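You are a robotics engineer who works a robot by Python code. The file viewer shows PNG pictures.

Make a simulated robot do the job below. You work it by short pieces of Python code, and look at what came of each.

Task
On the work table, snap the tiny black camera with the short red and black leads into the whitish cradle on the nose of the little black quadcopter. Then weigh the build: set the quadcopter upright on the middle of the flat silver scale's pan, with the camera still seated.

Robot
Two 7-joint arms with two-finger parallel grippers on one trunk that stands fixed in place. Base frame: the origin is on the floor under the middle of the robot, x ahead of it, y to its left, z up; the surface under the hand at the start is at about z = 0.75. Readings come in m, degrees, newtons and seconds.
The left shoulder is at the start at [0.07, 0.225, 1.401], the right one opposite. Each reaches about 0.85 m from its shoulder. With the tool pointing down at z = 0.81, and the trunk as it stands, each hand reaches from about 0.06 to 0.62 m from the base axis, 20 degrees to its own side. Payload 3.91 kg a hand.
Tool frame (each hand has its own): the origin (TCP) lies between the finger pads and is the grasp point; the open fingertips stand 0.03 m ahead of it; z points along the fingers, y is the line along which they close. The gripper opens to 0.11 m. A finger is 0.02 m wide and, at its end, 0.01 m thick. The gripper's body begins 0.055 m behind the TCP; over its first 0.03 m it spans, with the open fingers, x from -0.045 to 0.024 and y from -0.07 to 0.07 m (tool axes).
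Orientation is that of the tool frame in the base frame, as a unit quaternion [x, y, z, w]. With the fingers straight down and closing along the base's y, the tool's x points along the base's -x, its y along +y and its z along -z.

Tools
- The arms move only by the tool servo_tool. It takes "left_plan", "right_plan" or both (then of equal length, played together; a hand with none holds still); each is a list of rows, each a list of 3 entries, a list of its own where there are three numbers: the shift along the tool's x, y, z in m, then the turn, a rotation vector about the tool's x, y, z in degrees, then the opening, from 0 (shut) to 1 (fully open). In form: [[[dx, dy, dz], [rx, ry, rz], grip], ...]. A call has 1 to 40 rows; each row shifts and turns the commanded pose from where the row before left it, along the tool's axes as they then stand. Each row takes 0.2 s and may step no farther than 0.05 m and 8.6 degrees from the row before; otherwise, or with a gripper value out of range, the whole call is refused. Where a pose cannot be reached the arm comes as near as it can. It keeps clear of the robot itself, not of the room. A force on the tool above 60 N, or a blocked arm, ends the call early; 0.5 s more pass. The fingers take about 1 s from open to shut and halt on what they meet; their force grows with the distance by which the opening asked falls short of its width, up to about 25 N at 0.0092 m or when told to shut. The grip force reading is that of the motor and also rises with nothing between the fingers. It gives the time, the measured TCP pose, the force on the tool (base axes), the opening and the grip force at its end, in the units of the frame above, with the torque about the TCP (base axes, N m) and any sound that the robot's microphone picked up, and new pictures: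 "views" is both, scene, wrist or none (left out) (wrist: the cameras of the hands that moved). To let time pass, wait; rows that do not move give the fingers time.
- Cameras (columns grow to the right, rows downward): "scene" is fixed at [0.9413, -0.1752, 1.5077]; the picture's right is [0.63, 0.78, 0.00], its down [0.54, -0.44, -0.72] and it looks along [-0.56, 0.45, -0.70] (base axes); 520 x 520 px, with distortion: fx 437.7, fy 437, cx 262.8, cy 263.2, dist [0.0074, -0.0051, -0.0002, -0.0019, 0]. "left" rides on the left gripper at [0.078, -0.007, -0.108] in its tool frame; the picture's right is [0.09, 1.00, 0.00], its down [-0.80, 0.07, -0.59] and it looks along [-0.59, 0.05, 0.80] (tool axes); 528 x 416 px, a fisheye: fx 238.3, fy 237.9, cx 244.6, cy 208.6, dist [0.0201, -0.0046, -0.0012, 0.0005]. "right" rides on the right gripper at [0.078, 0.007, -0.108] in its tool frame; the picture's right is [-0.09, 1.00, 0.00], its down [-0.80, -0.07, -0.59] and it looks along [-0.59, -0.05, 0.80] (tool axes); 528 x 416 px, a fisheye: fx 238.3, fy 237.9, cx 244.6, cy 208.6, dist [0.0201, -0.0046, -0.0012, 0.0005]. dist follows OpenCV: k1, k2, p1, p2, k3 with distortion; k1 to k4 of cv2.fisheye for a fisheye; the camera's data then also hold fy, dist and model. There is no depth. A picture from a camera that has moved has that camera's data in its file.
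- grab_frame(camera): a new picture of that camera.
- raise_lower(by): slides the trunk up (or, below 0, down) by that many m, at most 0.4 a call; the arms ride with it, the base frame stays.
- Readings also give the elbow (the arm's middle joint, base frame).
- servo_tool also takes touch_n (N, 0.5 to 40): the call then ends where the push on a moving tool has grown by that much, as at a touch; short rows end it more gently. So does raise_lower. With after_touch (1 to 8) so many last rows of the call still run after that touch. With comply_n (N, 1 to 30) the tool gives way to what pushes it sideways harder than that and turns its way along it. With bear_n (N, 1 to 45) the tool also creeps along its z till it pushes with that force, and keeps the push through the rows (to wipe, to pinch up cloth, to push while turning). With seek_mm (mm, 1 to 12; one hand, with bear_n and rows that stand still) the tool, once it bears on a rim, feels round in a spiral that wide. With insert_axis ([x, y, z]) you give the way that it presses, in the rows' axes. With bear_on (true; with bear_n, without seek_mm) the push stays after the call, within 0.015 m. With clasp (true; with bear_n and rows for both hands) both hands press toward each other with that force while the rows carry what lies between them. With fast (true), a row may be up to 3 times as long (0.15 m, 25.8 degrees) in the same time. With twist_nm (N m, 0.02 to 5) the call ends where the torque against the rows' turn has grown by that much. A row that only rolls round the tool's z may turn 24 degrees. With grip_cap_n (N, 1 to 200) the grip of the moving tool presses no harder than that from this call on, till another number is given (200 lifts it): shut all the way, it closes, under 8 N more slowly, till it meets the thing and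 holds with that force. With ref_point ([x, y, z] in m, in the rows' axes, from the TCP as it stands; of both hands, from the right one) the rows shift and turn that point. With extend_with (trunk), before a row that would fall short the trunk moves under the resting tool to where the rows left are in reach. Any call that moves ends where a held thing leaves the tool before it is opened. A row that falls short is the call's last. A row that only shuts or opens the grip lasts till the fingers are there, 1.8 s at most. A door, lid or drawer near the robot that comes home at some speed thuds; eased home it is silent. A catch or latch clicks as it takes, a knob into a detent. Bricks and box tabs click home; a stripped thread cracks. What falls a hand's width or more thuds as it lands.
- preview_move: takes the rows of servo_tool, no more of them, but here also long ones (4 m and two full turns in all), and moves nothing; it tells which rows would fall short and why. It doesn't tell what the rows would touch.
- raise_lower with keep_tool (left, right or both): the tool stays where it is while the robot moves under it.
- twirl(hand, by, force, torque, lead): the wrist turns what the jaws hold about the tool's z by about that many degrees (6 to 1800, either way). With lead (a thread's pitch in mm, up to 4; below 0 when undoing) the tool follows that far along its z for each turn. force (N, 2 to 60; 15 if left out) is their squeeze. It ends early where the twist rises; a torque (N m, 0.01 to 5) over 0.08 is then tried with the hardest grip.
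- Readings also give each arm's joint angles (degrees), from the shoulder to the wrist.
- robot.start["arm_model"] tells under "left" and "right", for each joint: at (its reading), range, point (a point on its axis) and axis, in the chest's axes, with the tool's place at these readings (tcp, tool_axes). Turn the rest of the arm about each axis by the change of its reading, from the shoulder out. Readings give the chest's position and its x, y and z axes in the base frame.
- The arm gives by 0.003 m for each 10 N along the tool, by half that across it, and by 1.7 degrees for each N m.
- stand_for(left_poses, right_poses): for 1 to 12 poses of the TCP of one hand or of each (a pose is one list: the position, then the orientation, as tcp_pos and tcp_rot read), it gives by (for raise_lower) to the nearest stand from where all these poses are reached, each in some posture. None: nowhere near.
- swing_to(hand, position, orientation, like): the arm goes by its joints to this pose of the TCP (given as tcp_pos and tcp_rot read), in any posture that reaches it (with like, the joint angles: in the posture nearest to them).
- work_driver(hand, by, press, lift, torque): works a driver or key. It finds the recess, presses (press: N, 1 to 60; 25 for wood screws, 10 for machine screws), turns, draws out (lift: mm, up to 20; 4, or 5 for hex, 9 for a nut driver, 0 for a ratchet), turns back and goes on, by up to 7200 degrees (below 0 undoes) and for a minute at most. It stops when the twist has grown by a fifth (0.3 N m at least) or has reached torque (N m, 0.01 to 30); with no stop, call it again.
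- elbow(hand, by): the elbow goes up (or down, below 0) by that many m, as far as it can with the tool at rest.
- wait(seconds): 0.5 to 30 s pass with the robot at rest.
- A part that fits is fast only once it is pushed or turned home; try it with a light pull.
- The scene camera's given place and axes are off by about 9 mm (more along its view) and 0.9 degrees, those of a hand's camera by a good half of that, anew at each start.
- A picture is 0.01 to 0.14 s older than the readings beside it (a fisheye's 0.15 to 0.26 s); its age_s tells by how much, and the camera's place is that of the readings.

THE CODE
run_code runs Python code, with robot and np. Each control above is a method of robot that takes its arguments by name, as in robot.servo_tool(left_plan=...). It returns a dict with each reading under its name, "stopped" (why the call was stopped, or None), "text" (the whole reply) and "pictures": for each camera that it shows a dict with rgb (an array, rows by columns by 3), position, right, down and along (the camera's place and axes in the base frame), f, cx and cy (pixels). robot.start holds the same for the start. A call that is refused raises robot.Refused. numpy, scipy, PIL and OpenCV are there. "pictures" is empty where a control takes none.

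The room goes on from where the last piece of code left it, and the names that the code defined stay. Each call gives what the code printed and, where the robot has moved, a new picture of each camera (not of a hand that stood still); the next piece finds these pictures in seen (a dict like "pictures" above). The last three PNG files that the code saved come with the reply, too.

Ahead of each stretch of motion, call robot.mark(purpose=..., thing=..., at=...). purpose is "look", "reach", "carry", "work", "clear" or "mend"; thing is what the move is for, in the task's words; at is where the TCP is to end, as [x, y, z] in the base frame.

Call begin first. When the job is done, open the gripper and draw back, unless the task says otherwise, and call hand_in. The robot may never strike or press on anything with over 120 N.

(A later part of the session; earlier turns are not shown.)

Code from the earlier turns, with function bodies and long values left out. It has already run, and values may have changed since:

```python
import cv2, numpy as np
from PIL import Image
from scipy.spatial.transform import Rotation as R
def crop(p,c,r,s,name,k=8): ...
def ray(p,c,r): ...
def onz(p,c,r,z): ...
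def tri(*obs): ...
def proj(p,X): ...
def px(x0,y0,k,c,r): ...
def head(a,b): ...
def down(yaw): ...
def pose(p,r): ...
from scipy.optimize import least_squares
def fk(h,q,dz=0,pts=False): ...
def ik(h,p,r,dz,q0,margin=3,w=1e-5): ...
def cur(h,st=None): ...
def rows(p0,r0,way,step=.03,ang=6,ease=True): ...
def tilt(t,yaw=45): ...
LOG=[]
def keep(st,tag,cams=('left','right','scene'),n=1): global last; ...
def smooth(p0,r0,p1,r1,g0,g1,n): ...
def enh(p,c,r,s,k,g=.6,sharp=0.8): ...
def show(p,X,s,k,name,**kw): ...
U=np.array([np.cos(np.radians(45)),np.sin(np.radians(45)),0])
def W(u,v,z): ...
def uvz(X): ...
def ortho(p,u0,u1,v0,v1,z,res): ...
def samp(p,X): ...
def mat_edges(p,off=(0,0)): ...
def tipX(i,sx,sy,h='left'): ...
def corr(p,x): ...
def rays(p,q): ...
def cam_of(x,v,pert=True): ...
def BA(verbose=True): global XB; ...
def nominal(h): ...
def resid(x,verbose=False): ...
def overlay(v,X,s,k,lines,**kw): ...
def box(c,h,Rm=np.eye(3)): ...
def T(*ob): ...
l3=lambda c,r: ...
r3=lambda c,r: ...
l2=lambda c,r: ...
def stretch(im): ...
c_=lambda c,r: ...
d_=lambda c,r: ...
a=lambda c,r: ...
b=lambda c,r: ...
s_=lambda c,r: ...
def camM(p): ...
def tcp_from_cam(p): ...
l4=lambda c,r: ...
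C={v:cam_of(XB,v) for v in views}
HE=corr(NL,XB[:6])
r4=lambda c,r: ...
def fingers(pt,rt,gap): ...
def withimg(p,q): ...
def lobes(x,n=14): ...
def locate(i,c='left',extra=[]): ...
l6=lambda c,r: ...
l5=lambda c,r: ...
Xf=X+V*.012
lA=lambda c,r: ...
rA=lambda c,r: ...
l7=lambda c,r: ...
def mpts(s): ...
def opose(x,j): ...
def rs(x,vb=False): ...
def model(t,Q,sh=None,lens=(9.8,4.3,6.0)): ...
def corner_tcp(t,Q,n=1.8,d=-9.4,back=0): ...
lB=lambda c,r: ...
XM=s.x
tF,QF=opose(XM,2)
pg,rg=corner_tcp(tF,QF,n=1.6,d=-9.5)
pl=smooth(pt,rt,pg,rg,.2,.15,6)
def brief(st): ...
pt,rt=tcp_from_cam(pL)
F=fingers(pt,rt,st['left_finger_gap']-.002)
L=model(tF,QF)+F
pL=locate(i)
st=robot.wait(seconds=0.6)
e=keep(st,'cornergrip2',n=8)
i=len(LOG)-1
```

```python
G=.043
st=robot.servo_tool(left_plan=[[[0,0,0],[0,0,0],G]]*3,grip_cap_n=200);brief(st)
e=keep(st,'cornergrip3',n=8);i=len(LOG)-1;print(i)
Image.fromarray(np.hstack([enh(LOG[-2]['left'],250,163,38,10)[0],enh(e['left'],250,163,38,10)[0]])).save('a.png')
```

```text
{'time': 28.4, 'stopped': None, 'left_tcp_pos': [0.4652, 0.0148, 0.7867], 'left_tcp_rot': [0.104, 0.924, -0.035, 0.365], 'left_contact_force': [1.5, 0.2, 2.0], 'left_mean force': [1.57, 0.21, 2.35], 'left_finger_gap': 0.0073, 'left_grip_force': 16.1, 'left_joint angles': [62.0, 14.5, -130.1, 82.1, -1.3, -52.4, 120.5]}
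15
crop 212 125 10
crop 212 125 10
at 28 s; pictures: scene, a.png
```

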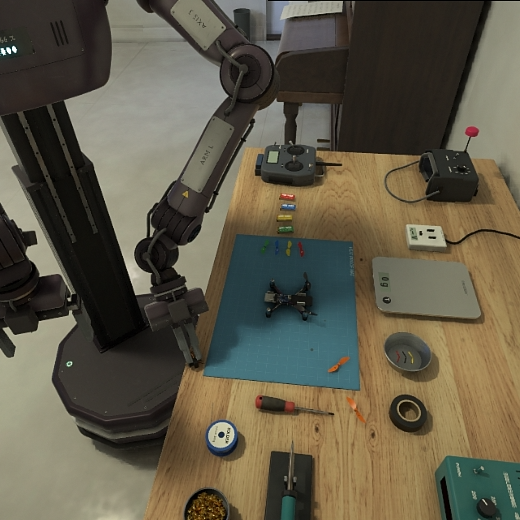

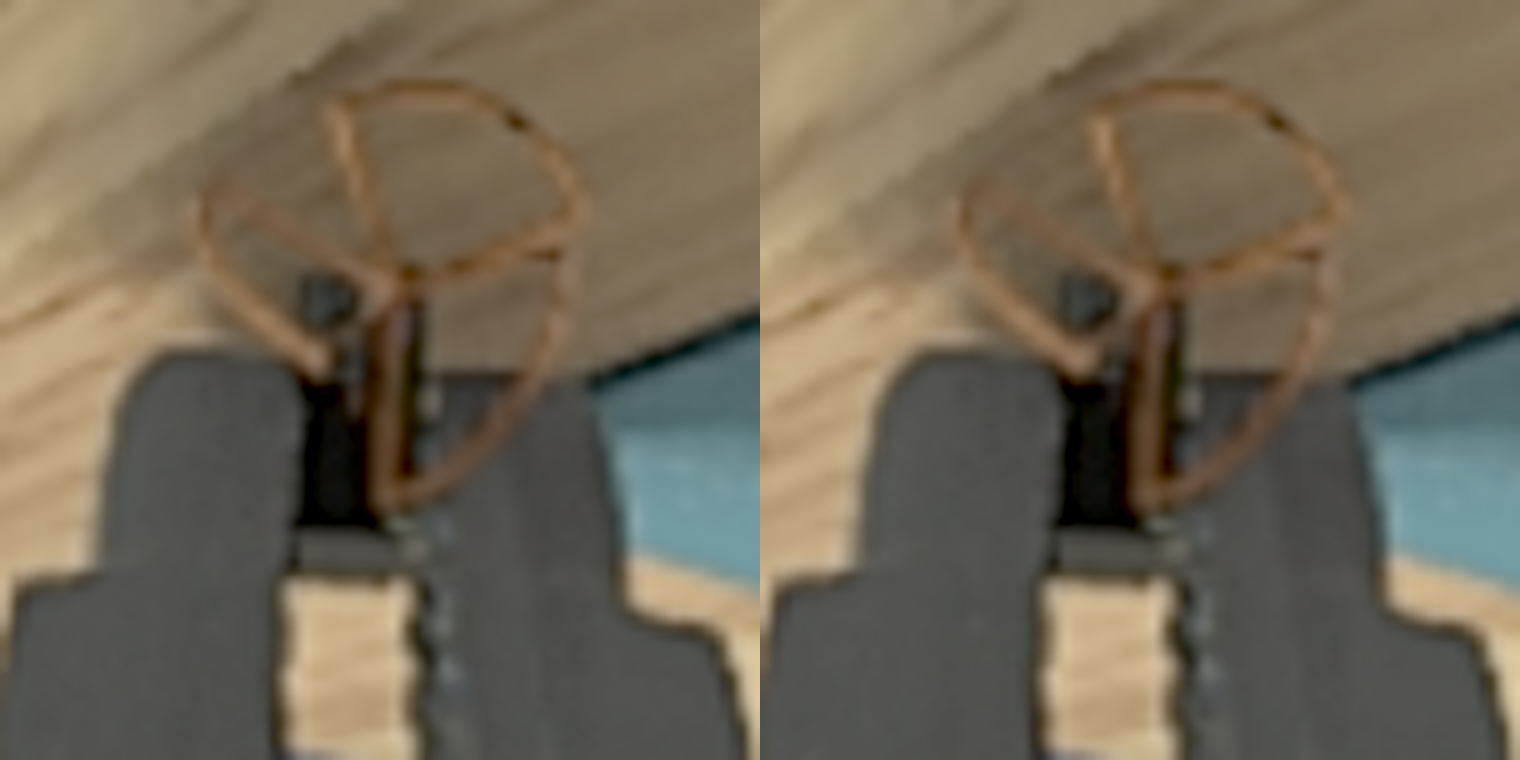

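```python
pp,rr=cur('left')
pl=smooth(pp,rr,pp+U*.002+[0,0,.005],rr,G,G,3)+[[[0,0,0],[0,0,0],G]]*2
st=robot.servo_tool(left_plan=pl);brief(st)
e=keep(st,'cornerlift',n=8);i=len(LOG)-1;print(i)
Image.fromarray(np.hstack([enh(LOG[-2]['left'],250,163,38,10)[0],enh(e['left'],250,163,38,10)[0]])).save('a.png')
```

```text
{'time': 29.5, 'stopped': None, 'left_tcp_pos': [0.4665, 0.016, 0.7902], 'left_tcp_rot': [0.105, 0.925, -0.036, 0.364], 'left_contact_force': [0.9, -1.0, 0.6], 'left_mean force': [-0.2, 0.4, 0.5], 'left_finger_gap': 0.0073, 'left_grip_force': 16.2, 'left_joint angles': [62.5, 15.2, -129.6, 83.1, -1.8, -52.4, 120.3]}
16
crop 212 125 10
crop 212 125 10
at 30 s; pictures: scene, left, a.png
```

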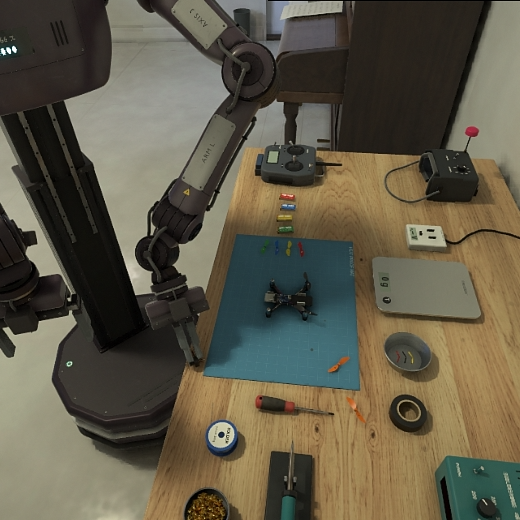

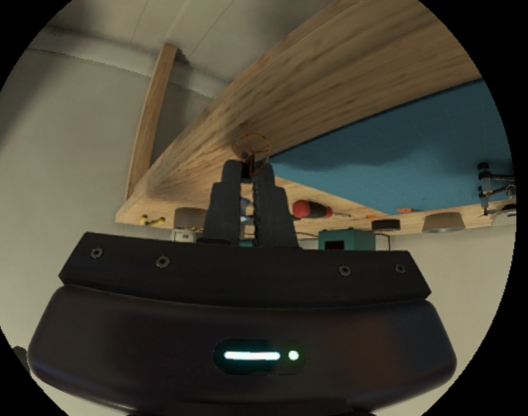

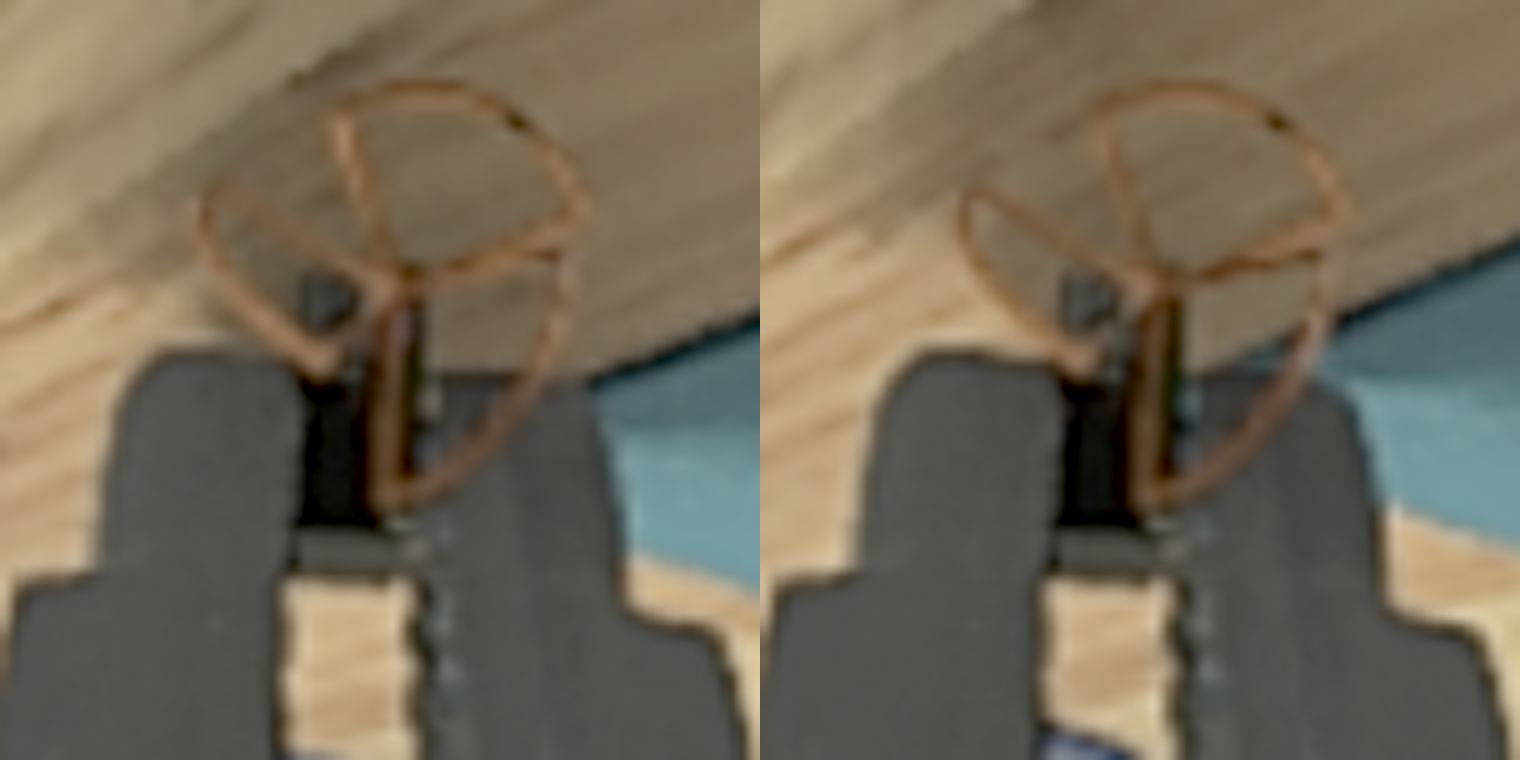

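```python
m=mpts(XM)
ob={'hub':(402,283),'B2':(332,105),'B1':(588,212),'C1':(217,183),'C2':(325,368),'A1':(385,502),'A2':(565,250),'fb-':(288,572),'rb-':(412,580),'ft-':(295,527)}
t0,r0_=corner_tcp(np.zeros(3),R.identity(),n=1.0,d=-9.5)
def inhand(x):
    Q=R.from_rotvec(np.radians(x[3:]))*r0_.inv();cpt=np.array([3.7,-6,9])/1000
    return r0_.inv().apply(cpt-t0)+x[:3]/1000-Q.apply(cpt),Q
def f(x):
    t,Q=inhand(x);return np.concatenate([(proj(HE,t+Q.apply(m[k]))[0]-px(212,125,10,*q))/.6 for k,q in ob.items()]+[x/np.array([1,.4,1,1,3,1])])
s=least_squares(f,np.zeros(6),loss='soft_l1');print(s.x,s.fun.round(1));tH,QH=inhand(s.x)
HAND=np.array([[x,y,-.055] for x in(-.045,.024) for y in(-.07,.07)]+[[x,y,-.085] for x in(-.055,.035) for y in(-.08,.08)]+[[.078+a,b,-.108+c] for a in(-.025,.025) for b in(-.03,.03) for c in(-.03,.015)])
def tipsP(g): return np.array([[x,y,.03] for x in(-.01,.01) for y in(-g/2-.01,g/2+.01)])
print('tips in part frame',(QH.inv().apply(tipsP(.0073)-tH)*1000).round(1))
pL=locate(16);pt,rt=tcp_from_cam(pL);pp,rr=cur('left');print(pt,pp)
pt=(pt+pp)/2;rt=rr
cb=tH+QH.apply([.0037,0,.006])
Qs=R.from_euler('ZYX',[-40,0,-3],degrees=True);r1=Qs*QH.inv()
cA=pt+rt.apply(cb);cB=W(-.04,-.118,.753+.006+.007)
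def poses2rows(ps,gs):
    return [[list(map(float,r0.inv().apply(p1-p0))),list(map(float,np.degrees((r0.inv()*r1).as_rotvec()))),float(g)] for (p0,r0),(p1,r1),g in zip(ps[:-1],ps[1:],gs)]
ss=lambda u:np.clip(u,0,1)*.5+.5*(3*np.clip(u,0,1)**2-2*np.clip(u,0,1)**3)
N=28;dr=(rt.inv()*r1).as_rotvec();ps=[];MP=np.vstack(model(tH,QH))
for k in range(N+1):
    u=k/N;r=rt*R.from_rotvec(dr*ss((u-.1)/.9));c=cA+(cB-cA)*ss(u*1.25)+[0,0,.012*np.sin(np.pi*u**.6)]
    p=c-r.apply(cb);ps.append((p,r))
    if k%2==0: print(k,uvz(c),(p+r.apply(HAND))[:,2].min().round(3),(p+r.apply(MP))[:,2].min().round(4),(p+r.apply(tipsP(.0073)))[:,2].min().round(4))
pl=poses2rows(ps,[G]*N);print(robot.preview_move(left_plan=pl)['text'],max(np.linalg.norm(r[1]) for r in pl))
```

```text
[-0.7316  0.0557 -0.108  -0.364   0.788  -0.9112] [-0.6  2.   0.5 -0.1  0.  -0.4 -0.1  0.1 -0.9 -0.4  0.5  0.2  1.2 -0.   0.4  0.1 -2.  -0.1  0.  -0.3 -0.7  0.1 -0.1 -0.4  0.3 -0.9]
tips in part frame [[-10.2 -12.5   1.1]
 [ 17.1 -12.7   0.7]
 [ -9.9   1.8  15. ]
 [ 17.4   1.6  14.6]]
loc [ 0.0006 -0.0001 -0.0002 -0.0005  0.0001  0.002 ] [ 8  1 33] 0.09468865498713529
[0.4666 0.0158 0.7909] [0.4665 0.016  0.7902]
0 [-0.1241 -0.178   0.7631] 0.788 0.754 0.7616
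2 [-0.1194 -0.1746  0.7704] 0.796 0.7613 0.769
4 [-0.1131 -0.1701  0.7734] 0.801 0.764 0.7717
6 [-0.1054 -0.1646  0.7751] 0.81 0.7652 0.7728
8 [-0.0968 -0.1585  0.776 ] 0.821 0.7655 0.7733
10 [-0.0877 -0.152   0.7762] 0.823 0.7653 0.7734
12 [-0.0783 -0.1453  0.7761] 0.824 0.7649 0.7735
14 [-0.0691 -0.1387  0.7755] 0.826 0.7643 0.7737
16 [-0.0604 -0.1325  0.7747] 0.826 0.7637 0.7731
18 [-0.0525 -0.1269  0.7736] 0.818 0.7632 0.7704
20 [-0.0459 -0.1222  0.7723] 0.813 0.7627 0.768
22 [-0.0408 -0.1186  0.7709] 0.809 0.7622 0.7661
24 [-0.04   -0.118   0.7693] 0.806 0.7614 0.7644
26 [-0.04   -0.118   0.7676] 0.804 0.7606 0.763
28 [-0.04  -0.118  0.766] 0.801 0.7595 0.7613
every row is in reach 6.695538637908024
at 30 s; pictures: scene
```

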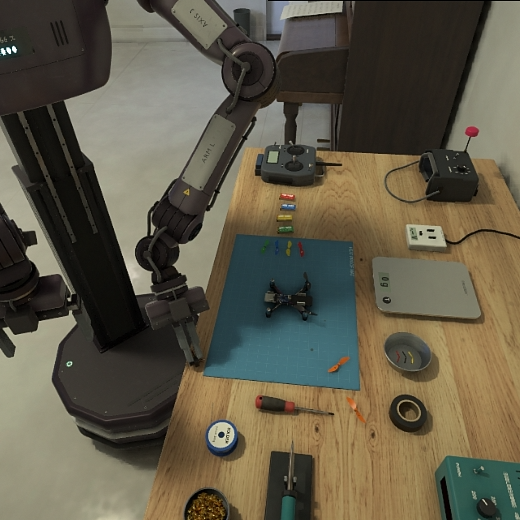

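```python
robot.mark(purpose='mend',thing='tiny black camera',at=list(map(float,ps[-1][0]-[0,0,.006])))
st=robot.servo_tool(left_plan=pl);brief(st)
def look(st,tag,n=8):
    global e,i,pL,pt,rt
    e=keep(st,tag,n=n);i=len(LOG)-1
    pL=locate(i);C[(i,'scene')]=withimg(C[(0,'scene')],e['scene']);pt,rt=tcp_from_cam(pL)
    try: locate(i,'right')
    except Exception as ex: print('right',ex)
    print(i,'tcp vis',uvz(pt),'read',uvz(cur('left')[0]))
look(st,'abovemat')
Xo=pt+rt.apply(cb);L=model(pt+rt.apply(tH),rt*QH)
Image.fromarray(np.hstack([enh(LOG[-2]['left'],250,163,38,10)[0],enh(e['left'],250,163,38,10)[0]])).save('a.png')
Image.fromarray(np.hstack([overlay((i,'scene'),Xo+[0,0,.01],20,18,l) for l in ([],L)])).save('b.png')
```

```text
{'time': 35.5, 'stopped': None, 'left_tcp_pos': [0.4888, 0.0944, 0.7913], 'left_tcp_rot': [0.85, 0.389, 0.319, -0.154], 'left_contact_force': [0.7, -0.6, 0.5], 'left_mean force': None, 'left_finger_gap': 0.0073, 'left_grip_force': 16.1, 'left_joint angles': [61.1, -7.5, -124.0, 49.6, -71.3, -41.4, 32.5]}
loc [ 0.001  -0.0005 -0.0001 -0.0009  0.0002 -0.0159] [10  0 38] 0.054543749375237344
loc [ 0.0006  0.0004 -0.0002 -0.0003  0.0013 -0.0009] [16  2 35] 0.01999788890748362
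17 tcp vis [-0.0655 -0.1216  0.7924] read [-0.0649 -0.1198  0.7913]
crop 212 125 10
crop 212 125 10
crop 222 315 18
crop 222 315 18
at 36 s; pictures: scene, left, a.png, b.png
```

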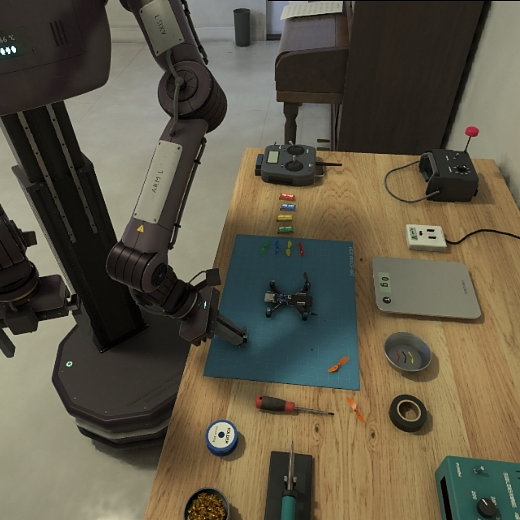

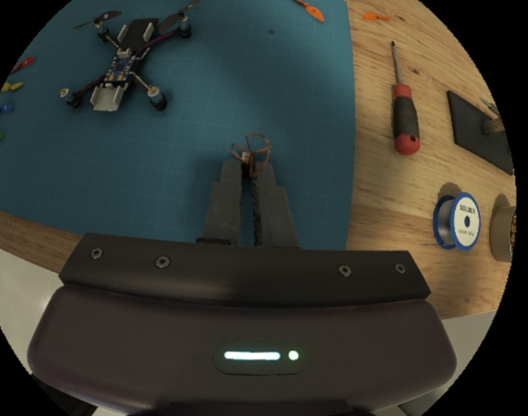

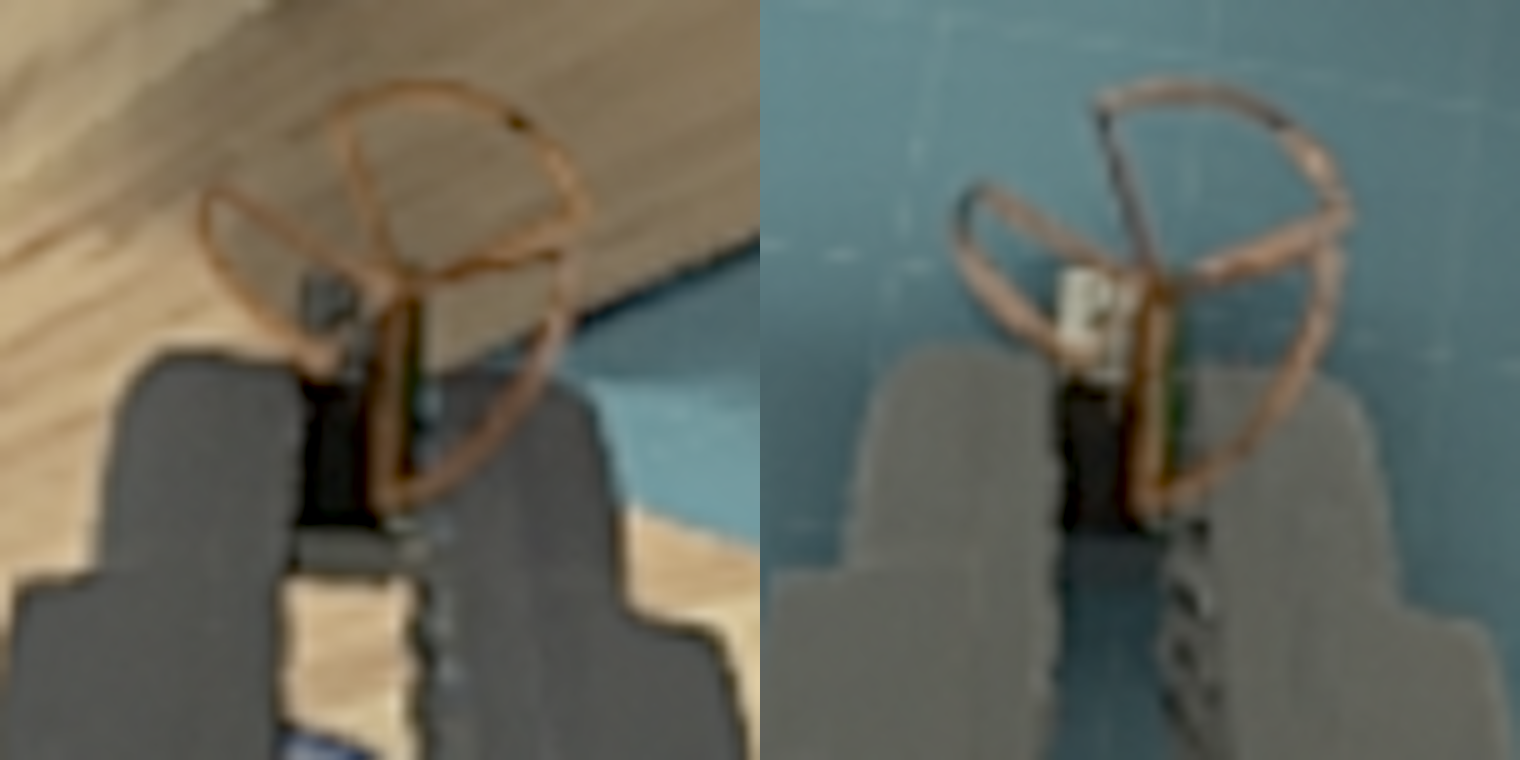

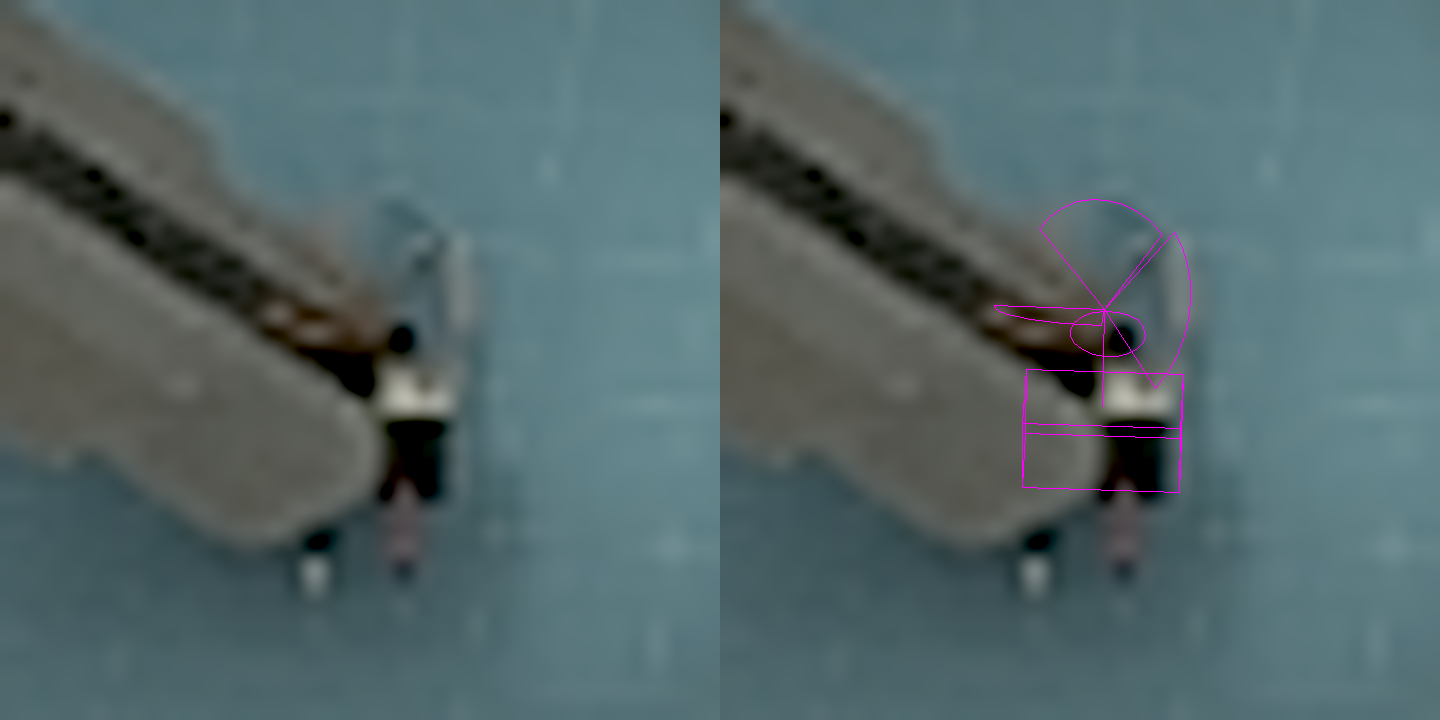

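```python
Image.fromarray(overlay((17,'left'),W(.03,-.002,.767),60,8,[],g=.7)).save('c.png')
def lin(r,dv,n,g): return [[list(map(float,r.inv().apply(np.array(dv)/n))),[0,0,0],float(g)] for _ in range(n)]
pp,rr=cur('left')
st=robot.servo_tool(left_plan=lin(rr,[0,0,-.004],2,G)+lin(rr,[0,0,-.007],10,G),touch_n=2.0);brief(st)
look(st,'onmat')
Xo=pt+rt.apply(cb);L=model(pt+rt.apply(tH),rt*QH);print(np.vstack(L)[:,2].min())
Image.fromarray(np.hstack([enh(e['left'],250,163,36,10)[0],overlay((i,'scene'),Xo+[0,0,.01],20,18,[])])).save('a.png')
```

```text
crop 60 9 8
{'time': 37.2, 'stopped': "stopped in row 6 (left hand): the force on the tool changed by as much as was asked; the commanded pose now lies on the row's line, as far along as the tool got", 'left_tcp_pos': [0.4885, 0.0946, 0.7855], 'left_tcp_rot': [0.851, 0.39, 0.318, -0.153], 'left_contact_force': [1.0, 0.1, -0.2], 'left_mean force': None, 'left_finger_gap': 0.0073, 'left_grip_force': 15.8, 'left_joint angles': [59.7, -7.0, -122.1, 48.3, -70.5, -43.4, 30.3]}
>> stopped in row 6 (left hand): the force on the tool changed by as much as was asked; the commanded pose now lies on the row's line, as far along as the tool got
loc [ 0.0007  0.0007 -0.0005  0.0001  0.0003  0.0003] [10  0 37] 0.054513374202272355
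loc [ 0.0005  0.0002 -0.0002 -0.0001  0.0011 -0.001 ] [12  2 40] 0.053645369742344615
18 tcp vis [-0.0657 -0.1197  0.7876] read [-0.065  -0.1194  0.7855]
0.7566356544898405
crop 214 127 10
crop 222 316 18
at 37 s; pictures: scene, left, c.png, a.png
```

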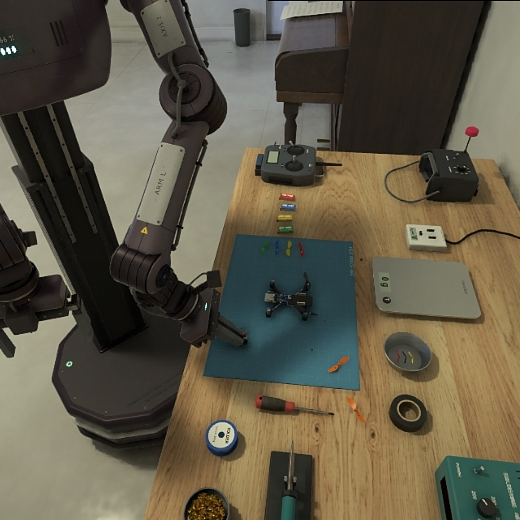

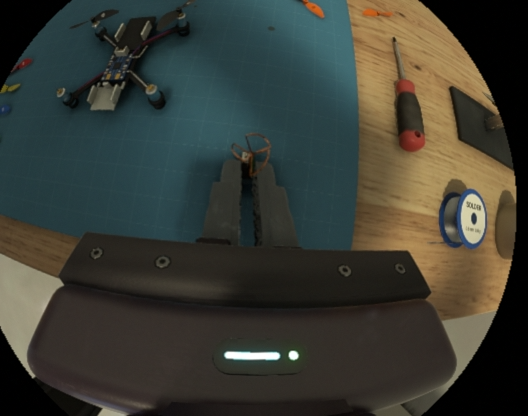

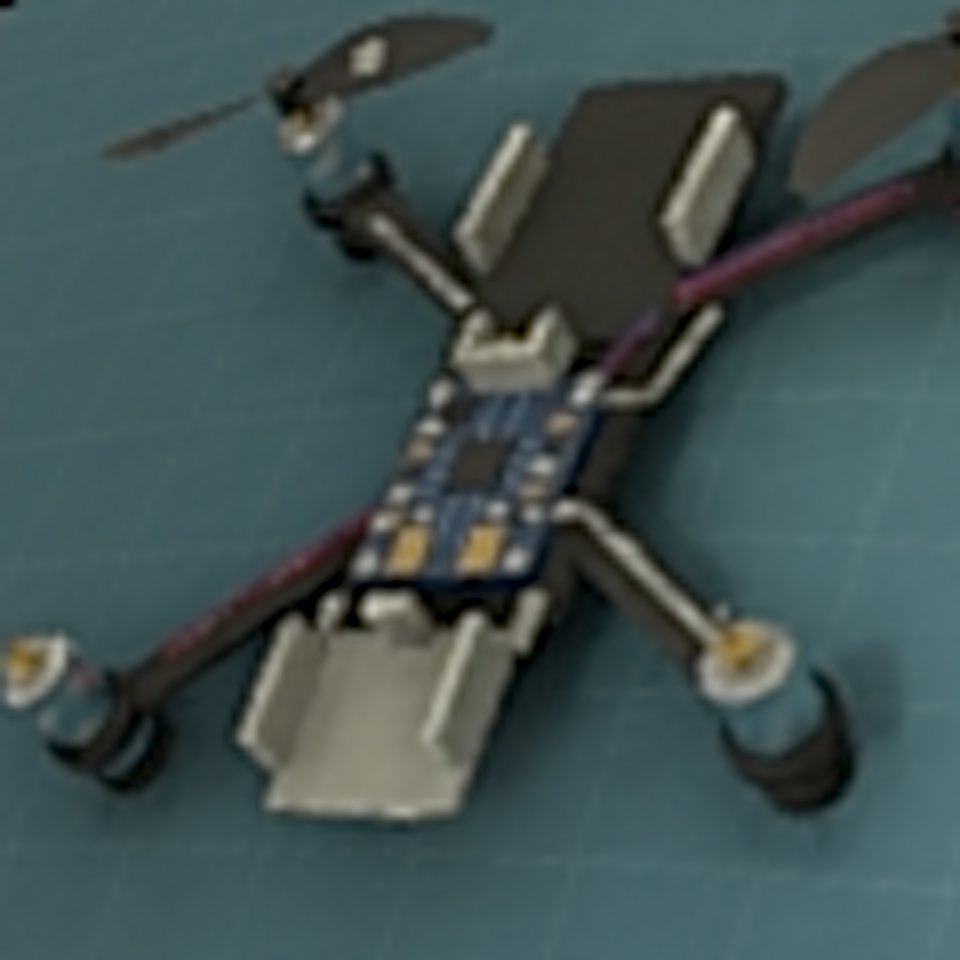

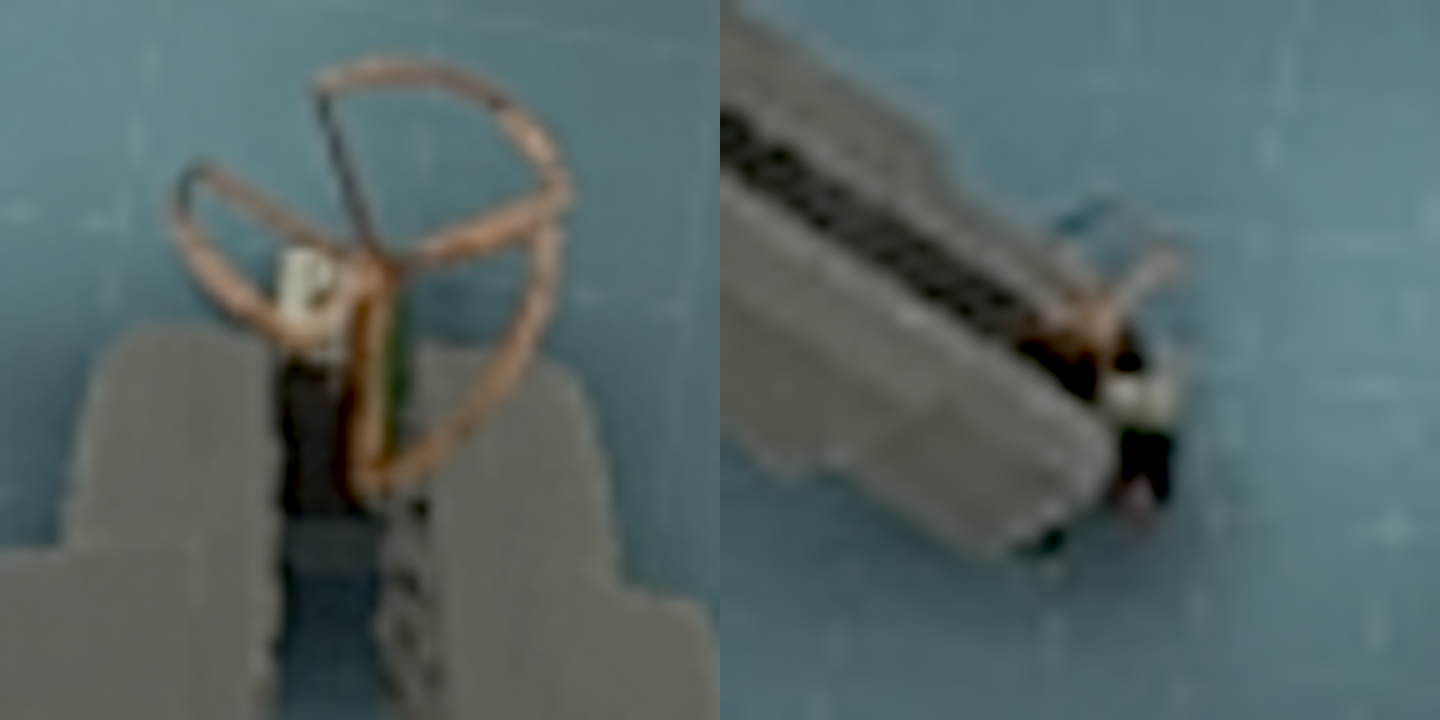

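```python
pp,rr=cur('left')
st=robot.servo_tool(left_plan=lin(rr,[0,0,-.005],8,G),touch_n=3.2);brief(st)
look(st,'onmat2')
Xo=pt+rt.apply(cb);L=model(pt+rt.apply(tH),rt*QH);print(np.vstack(L)[:,2].min())
Image.fromarray(np.hstack([enh(e['left'],250,163,36,10)[0],overlay((i,'scene'),Xo+[0,0,.01],20,18,[])])).save('a.png')
```

```text
{'time': 38.5, 'stopped': "stopped in row 4 (left hand): the force on the tool changed by as much as was asked; the commanded pose now lies on the row's line, as far along as the tool got", 'left_tcp_pos': [0.4885, 0.0946, 0.7854], 'left_tcp_rot': [0.851, 0.39, 0.318, -0.153], 'left_contact_force': [0.5, -0.3, 0.7], 'left_mean force': None, 'left_finger_gap': 0.0073, 'left_grip_force': 15.8, 'left_joint angles': [59.7, -7.0, -122.0, 48.2, -70.4, -43.5, 30.3]}
>> stopped in row 4 (left hand): the force on the tool changed by as much as was asked; the commanded pose now lies on the row's line, as far along as the tool got
loc [ 0.0006  0.0008 -0.0005  0.0003  0.0003  0.0006] [10  0 37] 0.059625278711734994
loc [ 0.0005  0.0003 -0.0001 -0.0001  0.001  -0.0012] [12  2 40] 0.015541037426547012
19 tcp vis [-0.0658 -0.1196  0.7876] read [-0.065  -0.1194  0.7854]
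0.7566338393484243
crop 214 127 10
crop 222 316 18
at 39 s; pictures: scene, a.png
```

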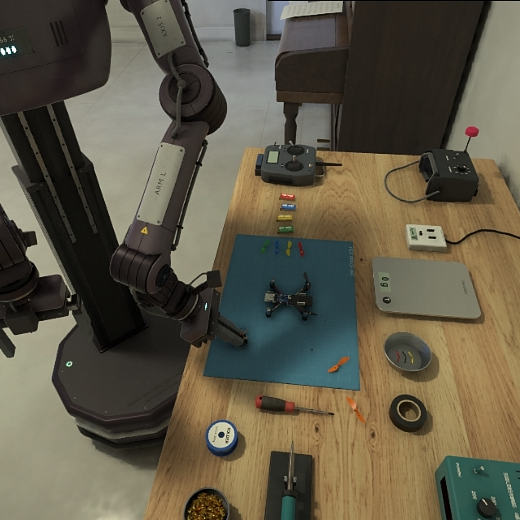

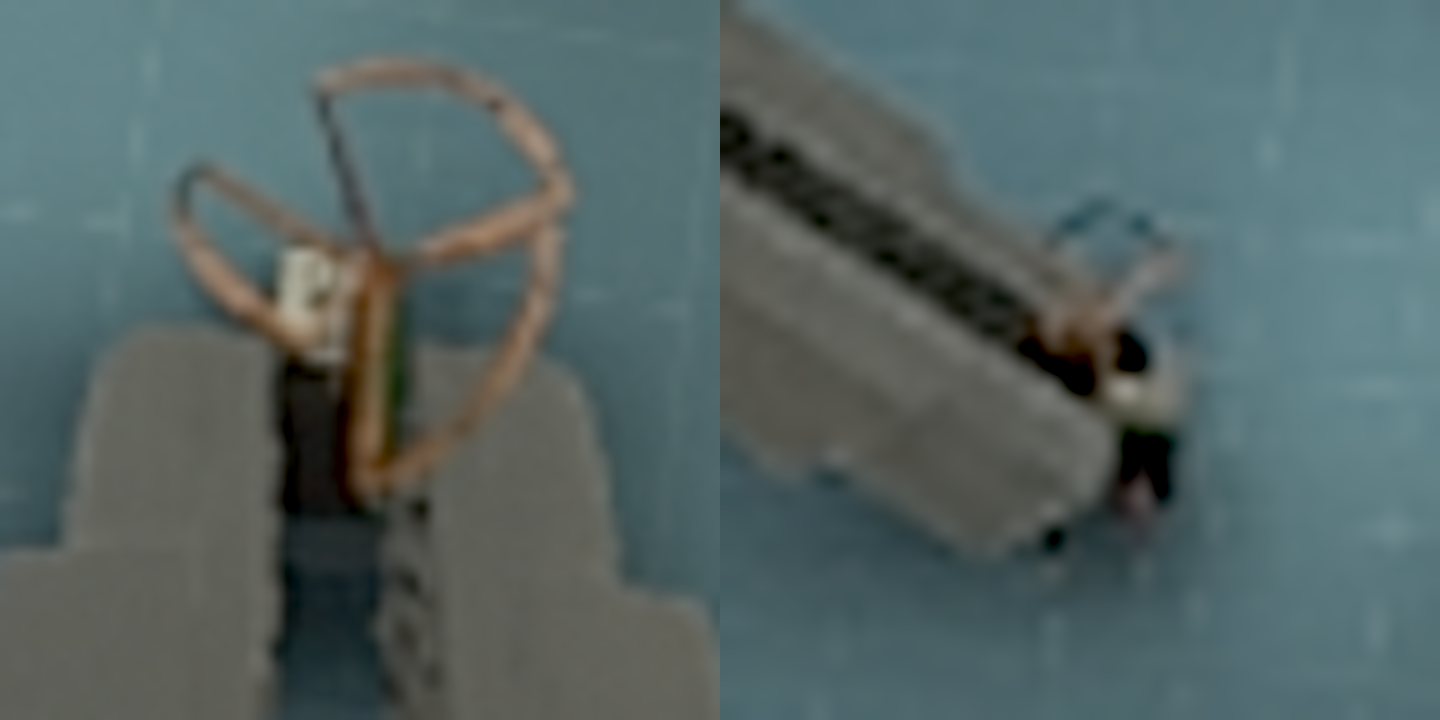

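```python
pp,rr=cur('left');tS,QS=pp+rr.apply(tH),rr*QH
robot.mark(purpose='mend',thing='tiny black camera',at=list(map(float,pp+rr.apply([0,0,-.03]))))
pl=[[[0,0,0],[0,0,0],.18]]*2+[[[0,0,-d],[0,0,0],g] for d,g in[(.004,.18),(.008,.22),(.01,.26),(.008,.3)]]
st=robot.servo_tool(left_plan=pl);brief(st)
look(st,'released');Xo=tS+QS.apply([.0037,0,.012]);L=model(tS,QS)
Image.fromarray(np.hstack([overlay((i,'left'),Xo,36,10,l) for l in([],L)])).save('a.png')
Image.fromarray(np.hstack([overlay((i,'scene'),Xo,18,20,[]),overlay((i,'right'),Xo,18,20,[])])).save('b.png')
```

```text
{'time': 40.7, 'stopped': None, 'left_tcp_pos': [0.4757, 0.0794, 0.8087], 'left_tcp_rot': [0.851, 0.389, 0.317, -0.155], 'left_contact_force': [0.7, 0.0, 0.5], 'left_mean force': None, 'left_finger_gap': 0.0323, 'left_grip_force': 0.0, 'left_joint angles': [61.3, -7.2, -119.2, 53.1, -77.2, -45.0, 35.6]}
loc [ 0.0003  0.0009 -0.0006  0.0009  0.0002  0.0037] [14  0 37  1] 0.059780670505699296
loc [ 0.0004  0.0003 -0.0002 -0.0002  0.0016 -0.001 ] [11  1 25] 0.04649821074924126
20 tcp vis [-0.086  -0.1222  0.8101] read [-0.0848 -0.1211  0.8087]
crop 210 109 10
crop 210 109 10
crop 225 320 20
crop 439 84 20
at 41 s; pictures: scene, left, a.png, b.png
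```

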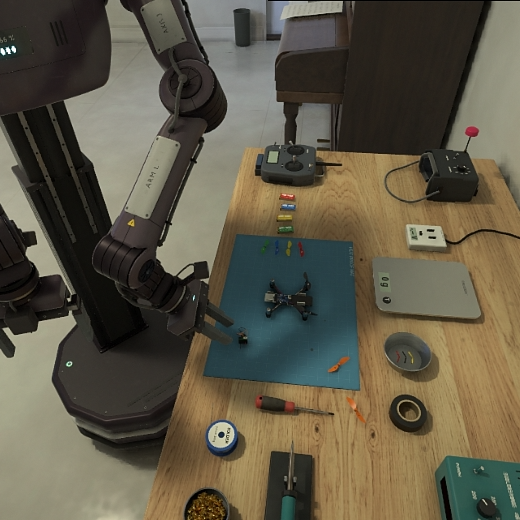

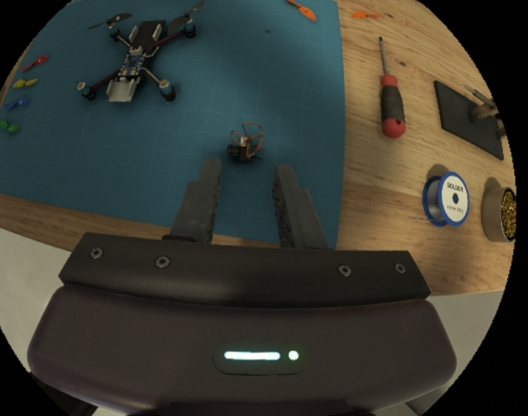

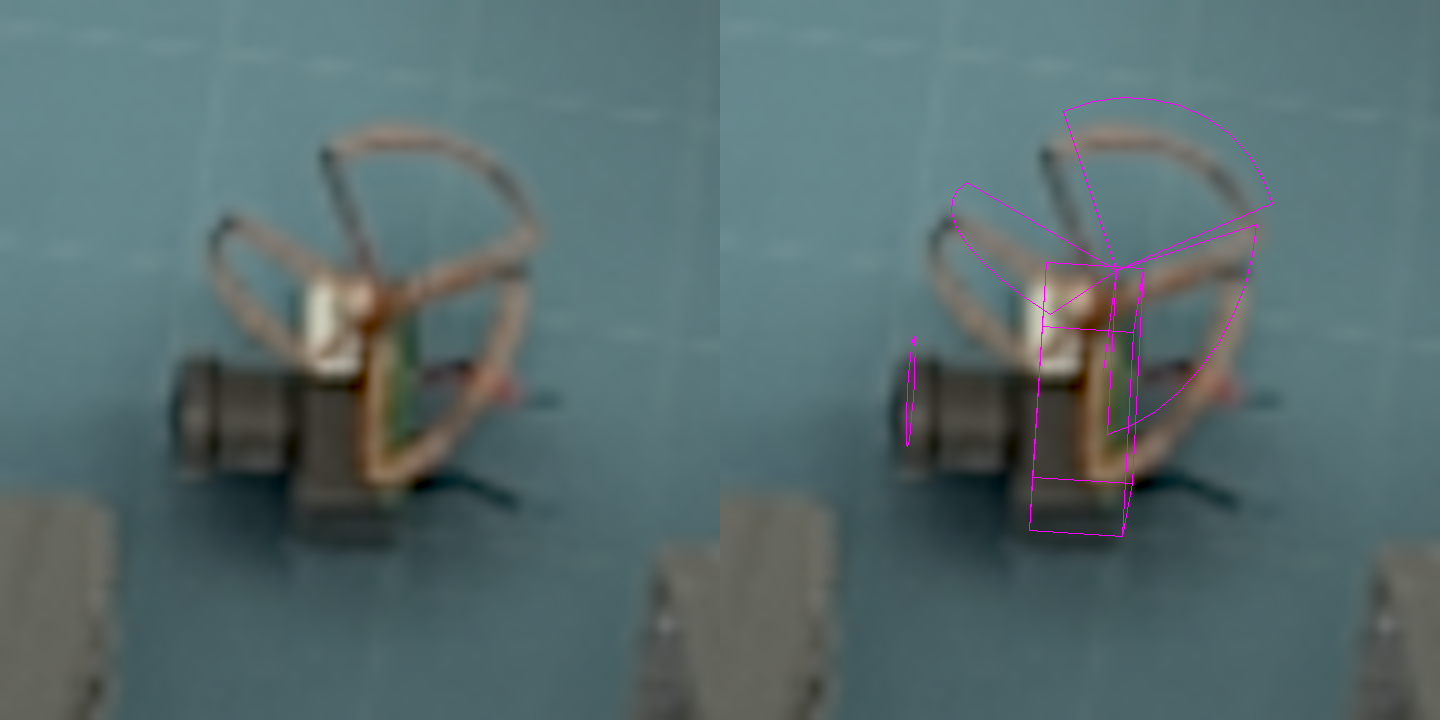

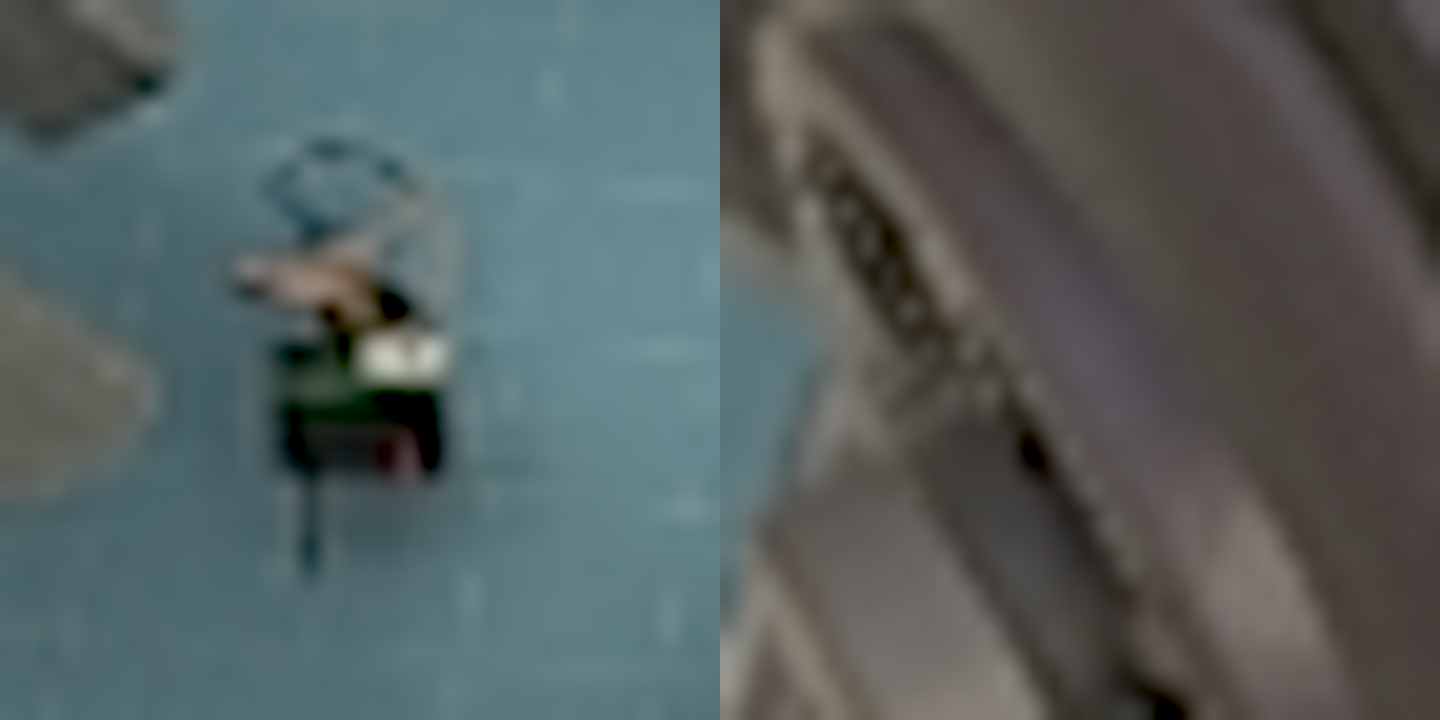

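```python
def fitup(obs,x0,z=None):
    m=mpts(XM)
    def P_(x): return W(x[0],x[1],z if z else x[3]),R.from_euler('z',x[2],degrees=True)
    def f(x):
        t,Q=P_(x);return np.concatenate([proj(C[v],t+Q.apply(m[k]))[0]-px(*cr,*q) for v,cr,ob in obs for k,q in ob.items()])
    s=least_squares(f,x0,loss='soft_l1',x_scale=[.001,.001,1,.001]);print('fit',s.x,'rms',np.sqrt(np.mean(s.fun**2)).round(2));return P_(s.x)
O20=((20,'left'),(210,109,10),{'hub':(380,305),'B2':(326,152),'B1':(540,232),'C1':(228,218),'C2':(312,362),'A1':(378,480),'A2':(520,268),'fb-':(293,545),'rb-':(396,553),'ft-':(296,492),'ft+':(308,281)})
fitup([O20],[-.04,-.115,-40,.753]);tS,QS=fitup([O20],[-.04,-.115,-40,.753],z=.7535)
def side_tcp(t,Q,xr=5.8,zr=7.4,th=11,back=0):
    r=Q*R.from_euler('y',-th,degrees=True)*R.from_quat([0,1,0,0])
    return t+Q.apply([xr/1000,0,zr/1000])-r.apply([-.0098,0,.030+back]),r
def dense(L): return np.vstack([np.linspace(a,b,8) for l in L for a,b in zip(l[:-1],l[1:])])
def clear(p,r,g,X):
    Y=r.inv().apply(X-p);Y[:,1]=np.abs(Y[:,1]);best=9
    for lo,hi in [([-.01,g/2,.005],[.01,g/2+.01,.03]),([-.011,g/2,-.055],[.011,g/2+.016,.012])]:
        best=min(best,np.linalg.norm(np.maximum(0,np.maximum(lo-Y,Y-hi)),axis=1).min())
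    return best
pg,rg=side_tcp(tS,QS,back=.012);print(rg.as_matrix())
pp,rr=cur('left');p0=(pt+pp)/2;tip=np.array([0,0,.03])
A=p0+rr.apply(tip);B=pg+rg.apply(tip);c1=A+[0,0,.03]-U*.004;c2=B-rg.apply([0,0,.06])
N=20;dr=(rr.inv()*rg).as_rotvec();ps=[];gs=[];DX=dense(model(tS,QS))
for k in range(N+1):
    u=k/N;c=(1-u)**3*A+3*u*(1-u)**2*c1+3*u*u*(1-u)*c2+u**3*B;r=rr*R.from_rotvec(dr*ss(u/.8));g=.3+.08*min(1,2*u)
    ps.append((c-r.apply(tip),r));gs.append(g);print(k,uvz(c),round(clear(*ps[-1],g*.11,DX),4),(ps[-1][0]+r.apply(HAND))[:,2].min().round(3))
pl=poses2rows(ps,gs[1:]);print(robot.preview_move(left_plan=pl)['text'],max(np.linalg.norm(r[1]) for r in pl))
```

```text
fit [ -0.0421  -0.1127 -39.194    0.7552] rms 0.33
fit [ -0.0414  -0.1127 -39.1758   0.753 ] rms 0.35
[[-0.761   0.6317  0.1479]
 [ 0.6201  0.7752 -0.1205]
 [-0.1908  0.     -0.9816]]
0 [-0.0657 -0.1197  0.7869] 0.0144 0.82
1 [-0.066  -0.1196  0.7912] 0.0154 0.827
2 [-0.066  -0.1191  0.7953] 0.0165 0.832
3 [-0.0656 -0.1183  0.799 ] 0.0178 0.837
4 [-0.0649 -0.1173  0.8024] 0.019 0.843
5 [-0.0638 -0.1161  0.8053] 0.0201 0.848
6 [-0.0625 -0.1147  0.8078] 0.021 0.854
7 [-0.0611 -0.1133  0.8097] 0.0216 0.861
8 [-0.0594 -0.1118  0.8111] 0.0221 0.867
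9 [-0.0576 -0.1103  0.812 ] 0.0223 0.873
10 [-0.0558 -0.1089  0.8122] 0.0224 0.879
11 [-0.0539 -0.1075  0.8117] 0.0224 0.884
12 [-0.052  -0.1063  0.8105] 0.0209 0.886
13 [-0.0502 -0.1052  0.8086] 0.019 0.885
14 [-0.0484 -0.1044  0.8059] 0.0168 0.883
15 [-0.0468 -0.1038  0.8024] 0.0145 0.88
16 [-0.0453 -0.1036  0.798 ] 0.0125 0.877
17 [-0.0441 -0.1037  0.7927] 0.0111 0.872
18 [-0.0431 -0.1042  0.7864] 0.0112 0.865
19 [-0.0424 -0.1051  0.7791] 0.0095 0.858
20 [-0.0421 -0.1066  0.7708] 0.0094 0.85
every row is in reach 7.997996763052974
at 41 s; pictures: scene
```

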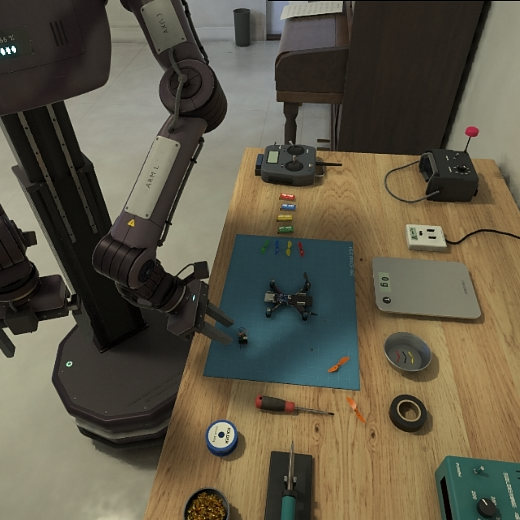

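```python
robot.mark(purpose='mend',thing='tiny black camera',at=list(map(float,side_tcp(tS,QS)[0])))
st=robot.servo_tool(left_plan=pl);brief(st)
look(st,'preside');Xo=tS+QS.apply([.0037,0,.015]);L=model(tS,QS)+fingers(pt,rt,st['left_finger_gap']-.002)
Image.fromarray(np.hstack([overlay((i,'left'),Xo,40,10,l) for l in([],L)])).save('a.png')
Image.fromarray(np.vstack([np.hstack([overlay((i,'scene'),Xo,24,15,l),overlay((i,'right'),Xo,24,15,l)]) for l in ([],L)])).save('b.png')
```

```text
{'time': 45.1, 'stopped': None, 'left_tcp_pos': [0.4915, 0.1252, 0.7983], 'left_tcp_rot': [0.331, 0.939, -0.033, 0.088], 'left_contact_force': [-0.9, 0.3, 0.0], 'left_mean force': None, 'left_finger_gap': 0.0415, 'left_grip_force': 0.1, 'left_joint angles': [50.1, 30.9, -83.6, 73.7, -52.0, -26.0, 80.0]}
loc [-0.0007  0.0026 -0.0022 -0.0004  0.0009 -0.0005] [15 16  6] 0.05356156768096802
loc [ 0.0003 -0.0001 -0.0005 -0.      0.0006  0.0001] [16  7 40] 0.04002220497240291
21 tcp vis [-0.0431 -0.1008  0.8035] read [-0.0412 -0.0999  0.7983]
crop 206 140 10
crop 206 140 10
crop 218 313 15
crop 434 78 15
crop 218 313 15
crop 434 78 15
at 45 s; pictures: scene, left, a.png, b.png
```

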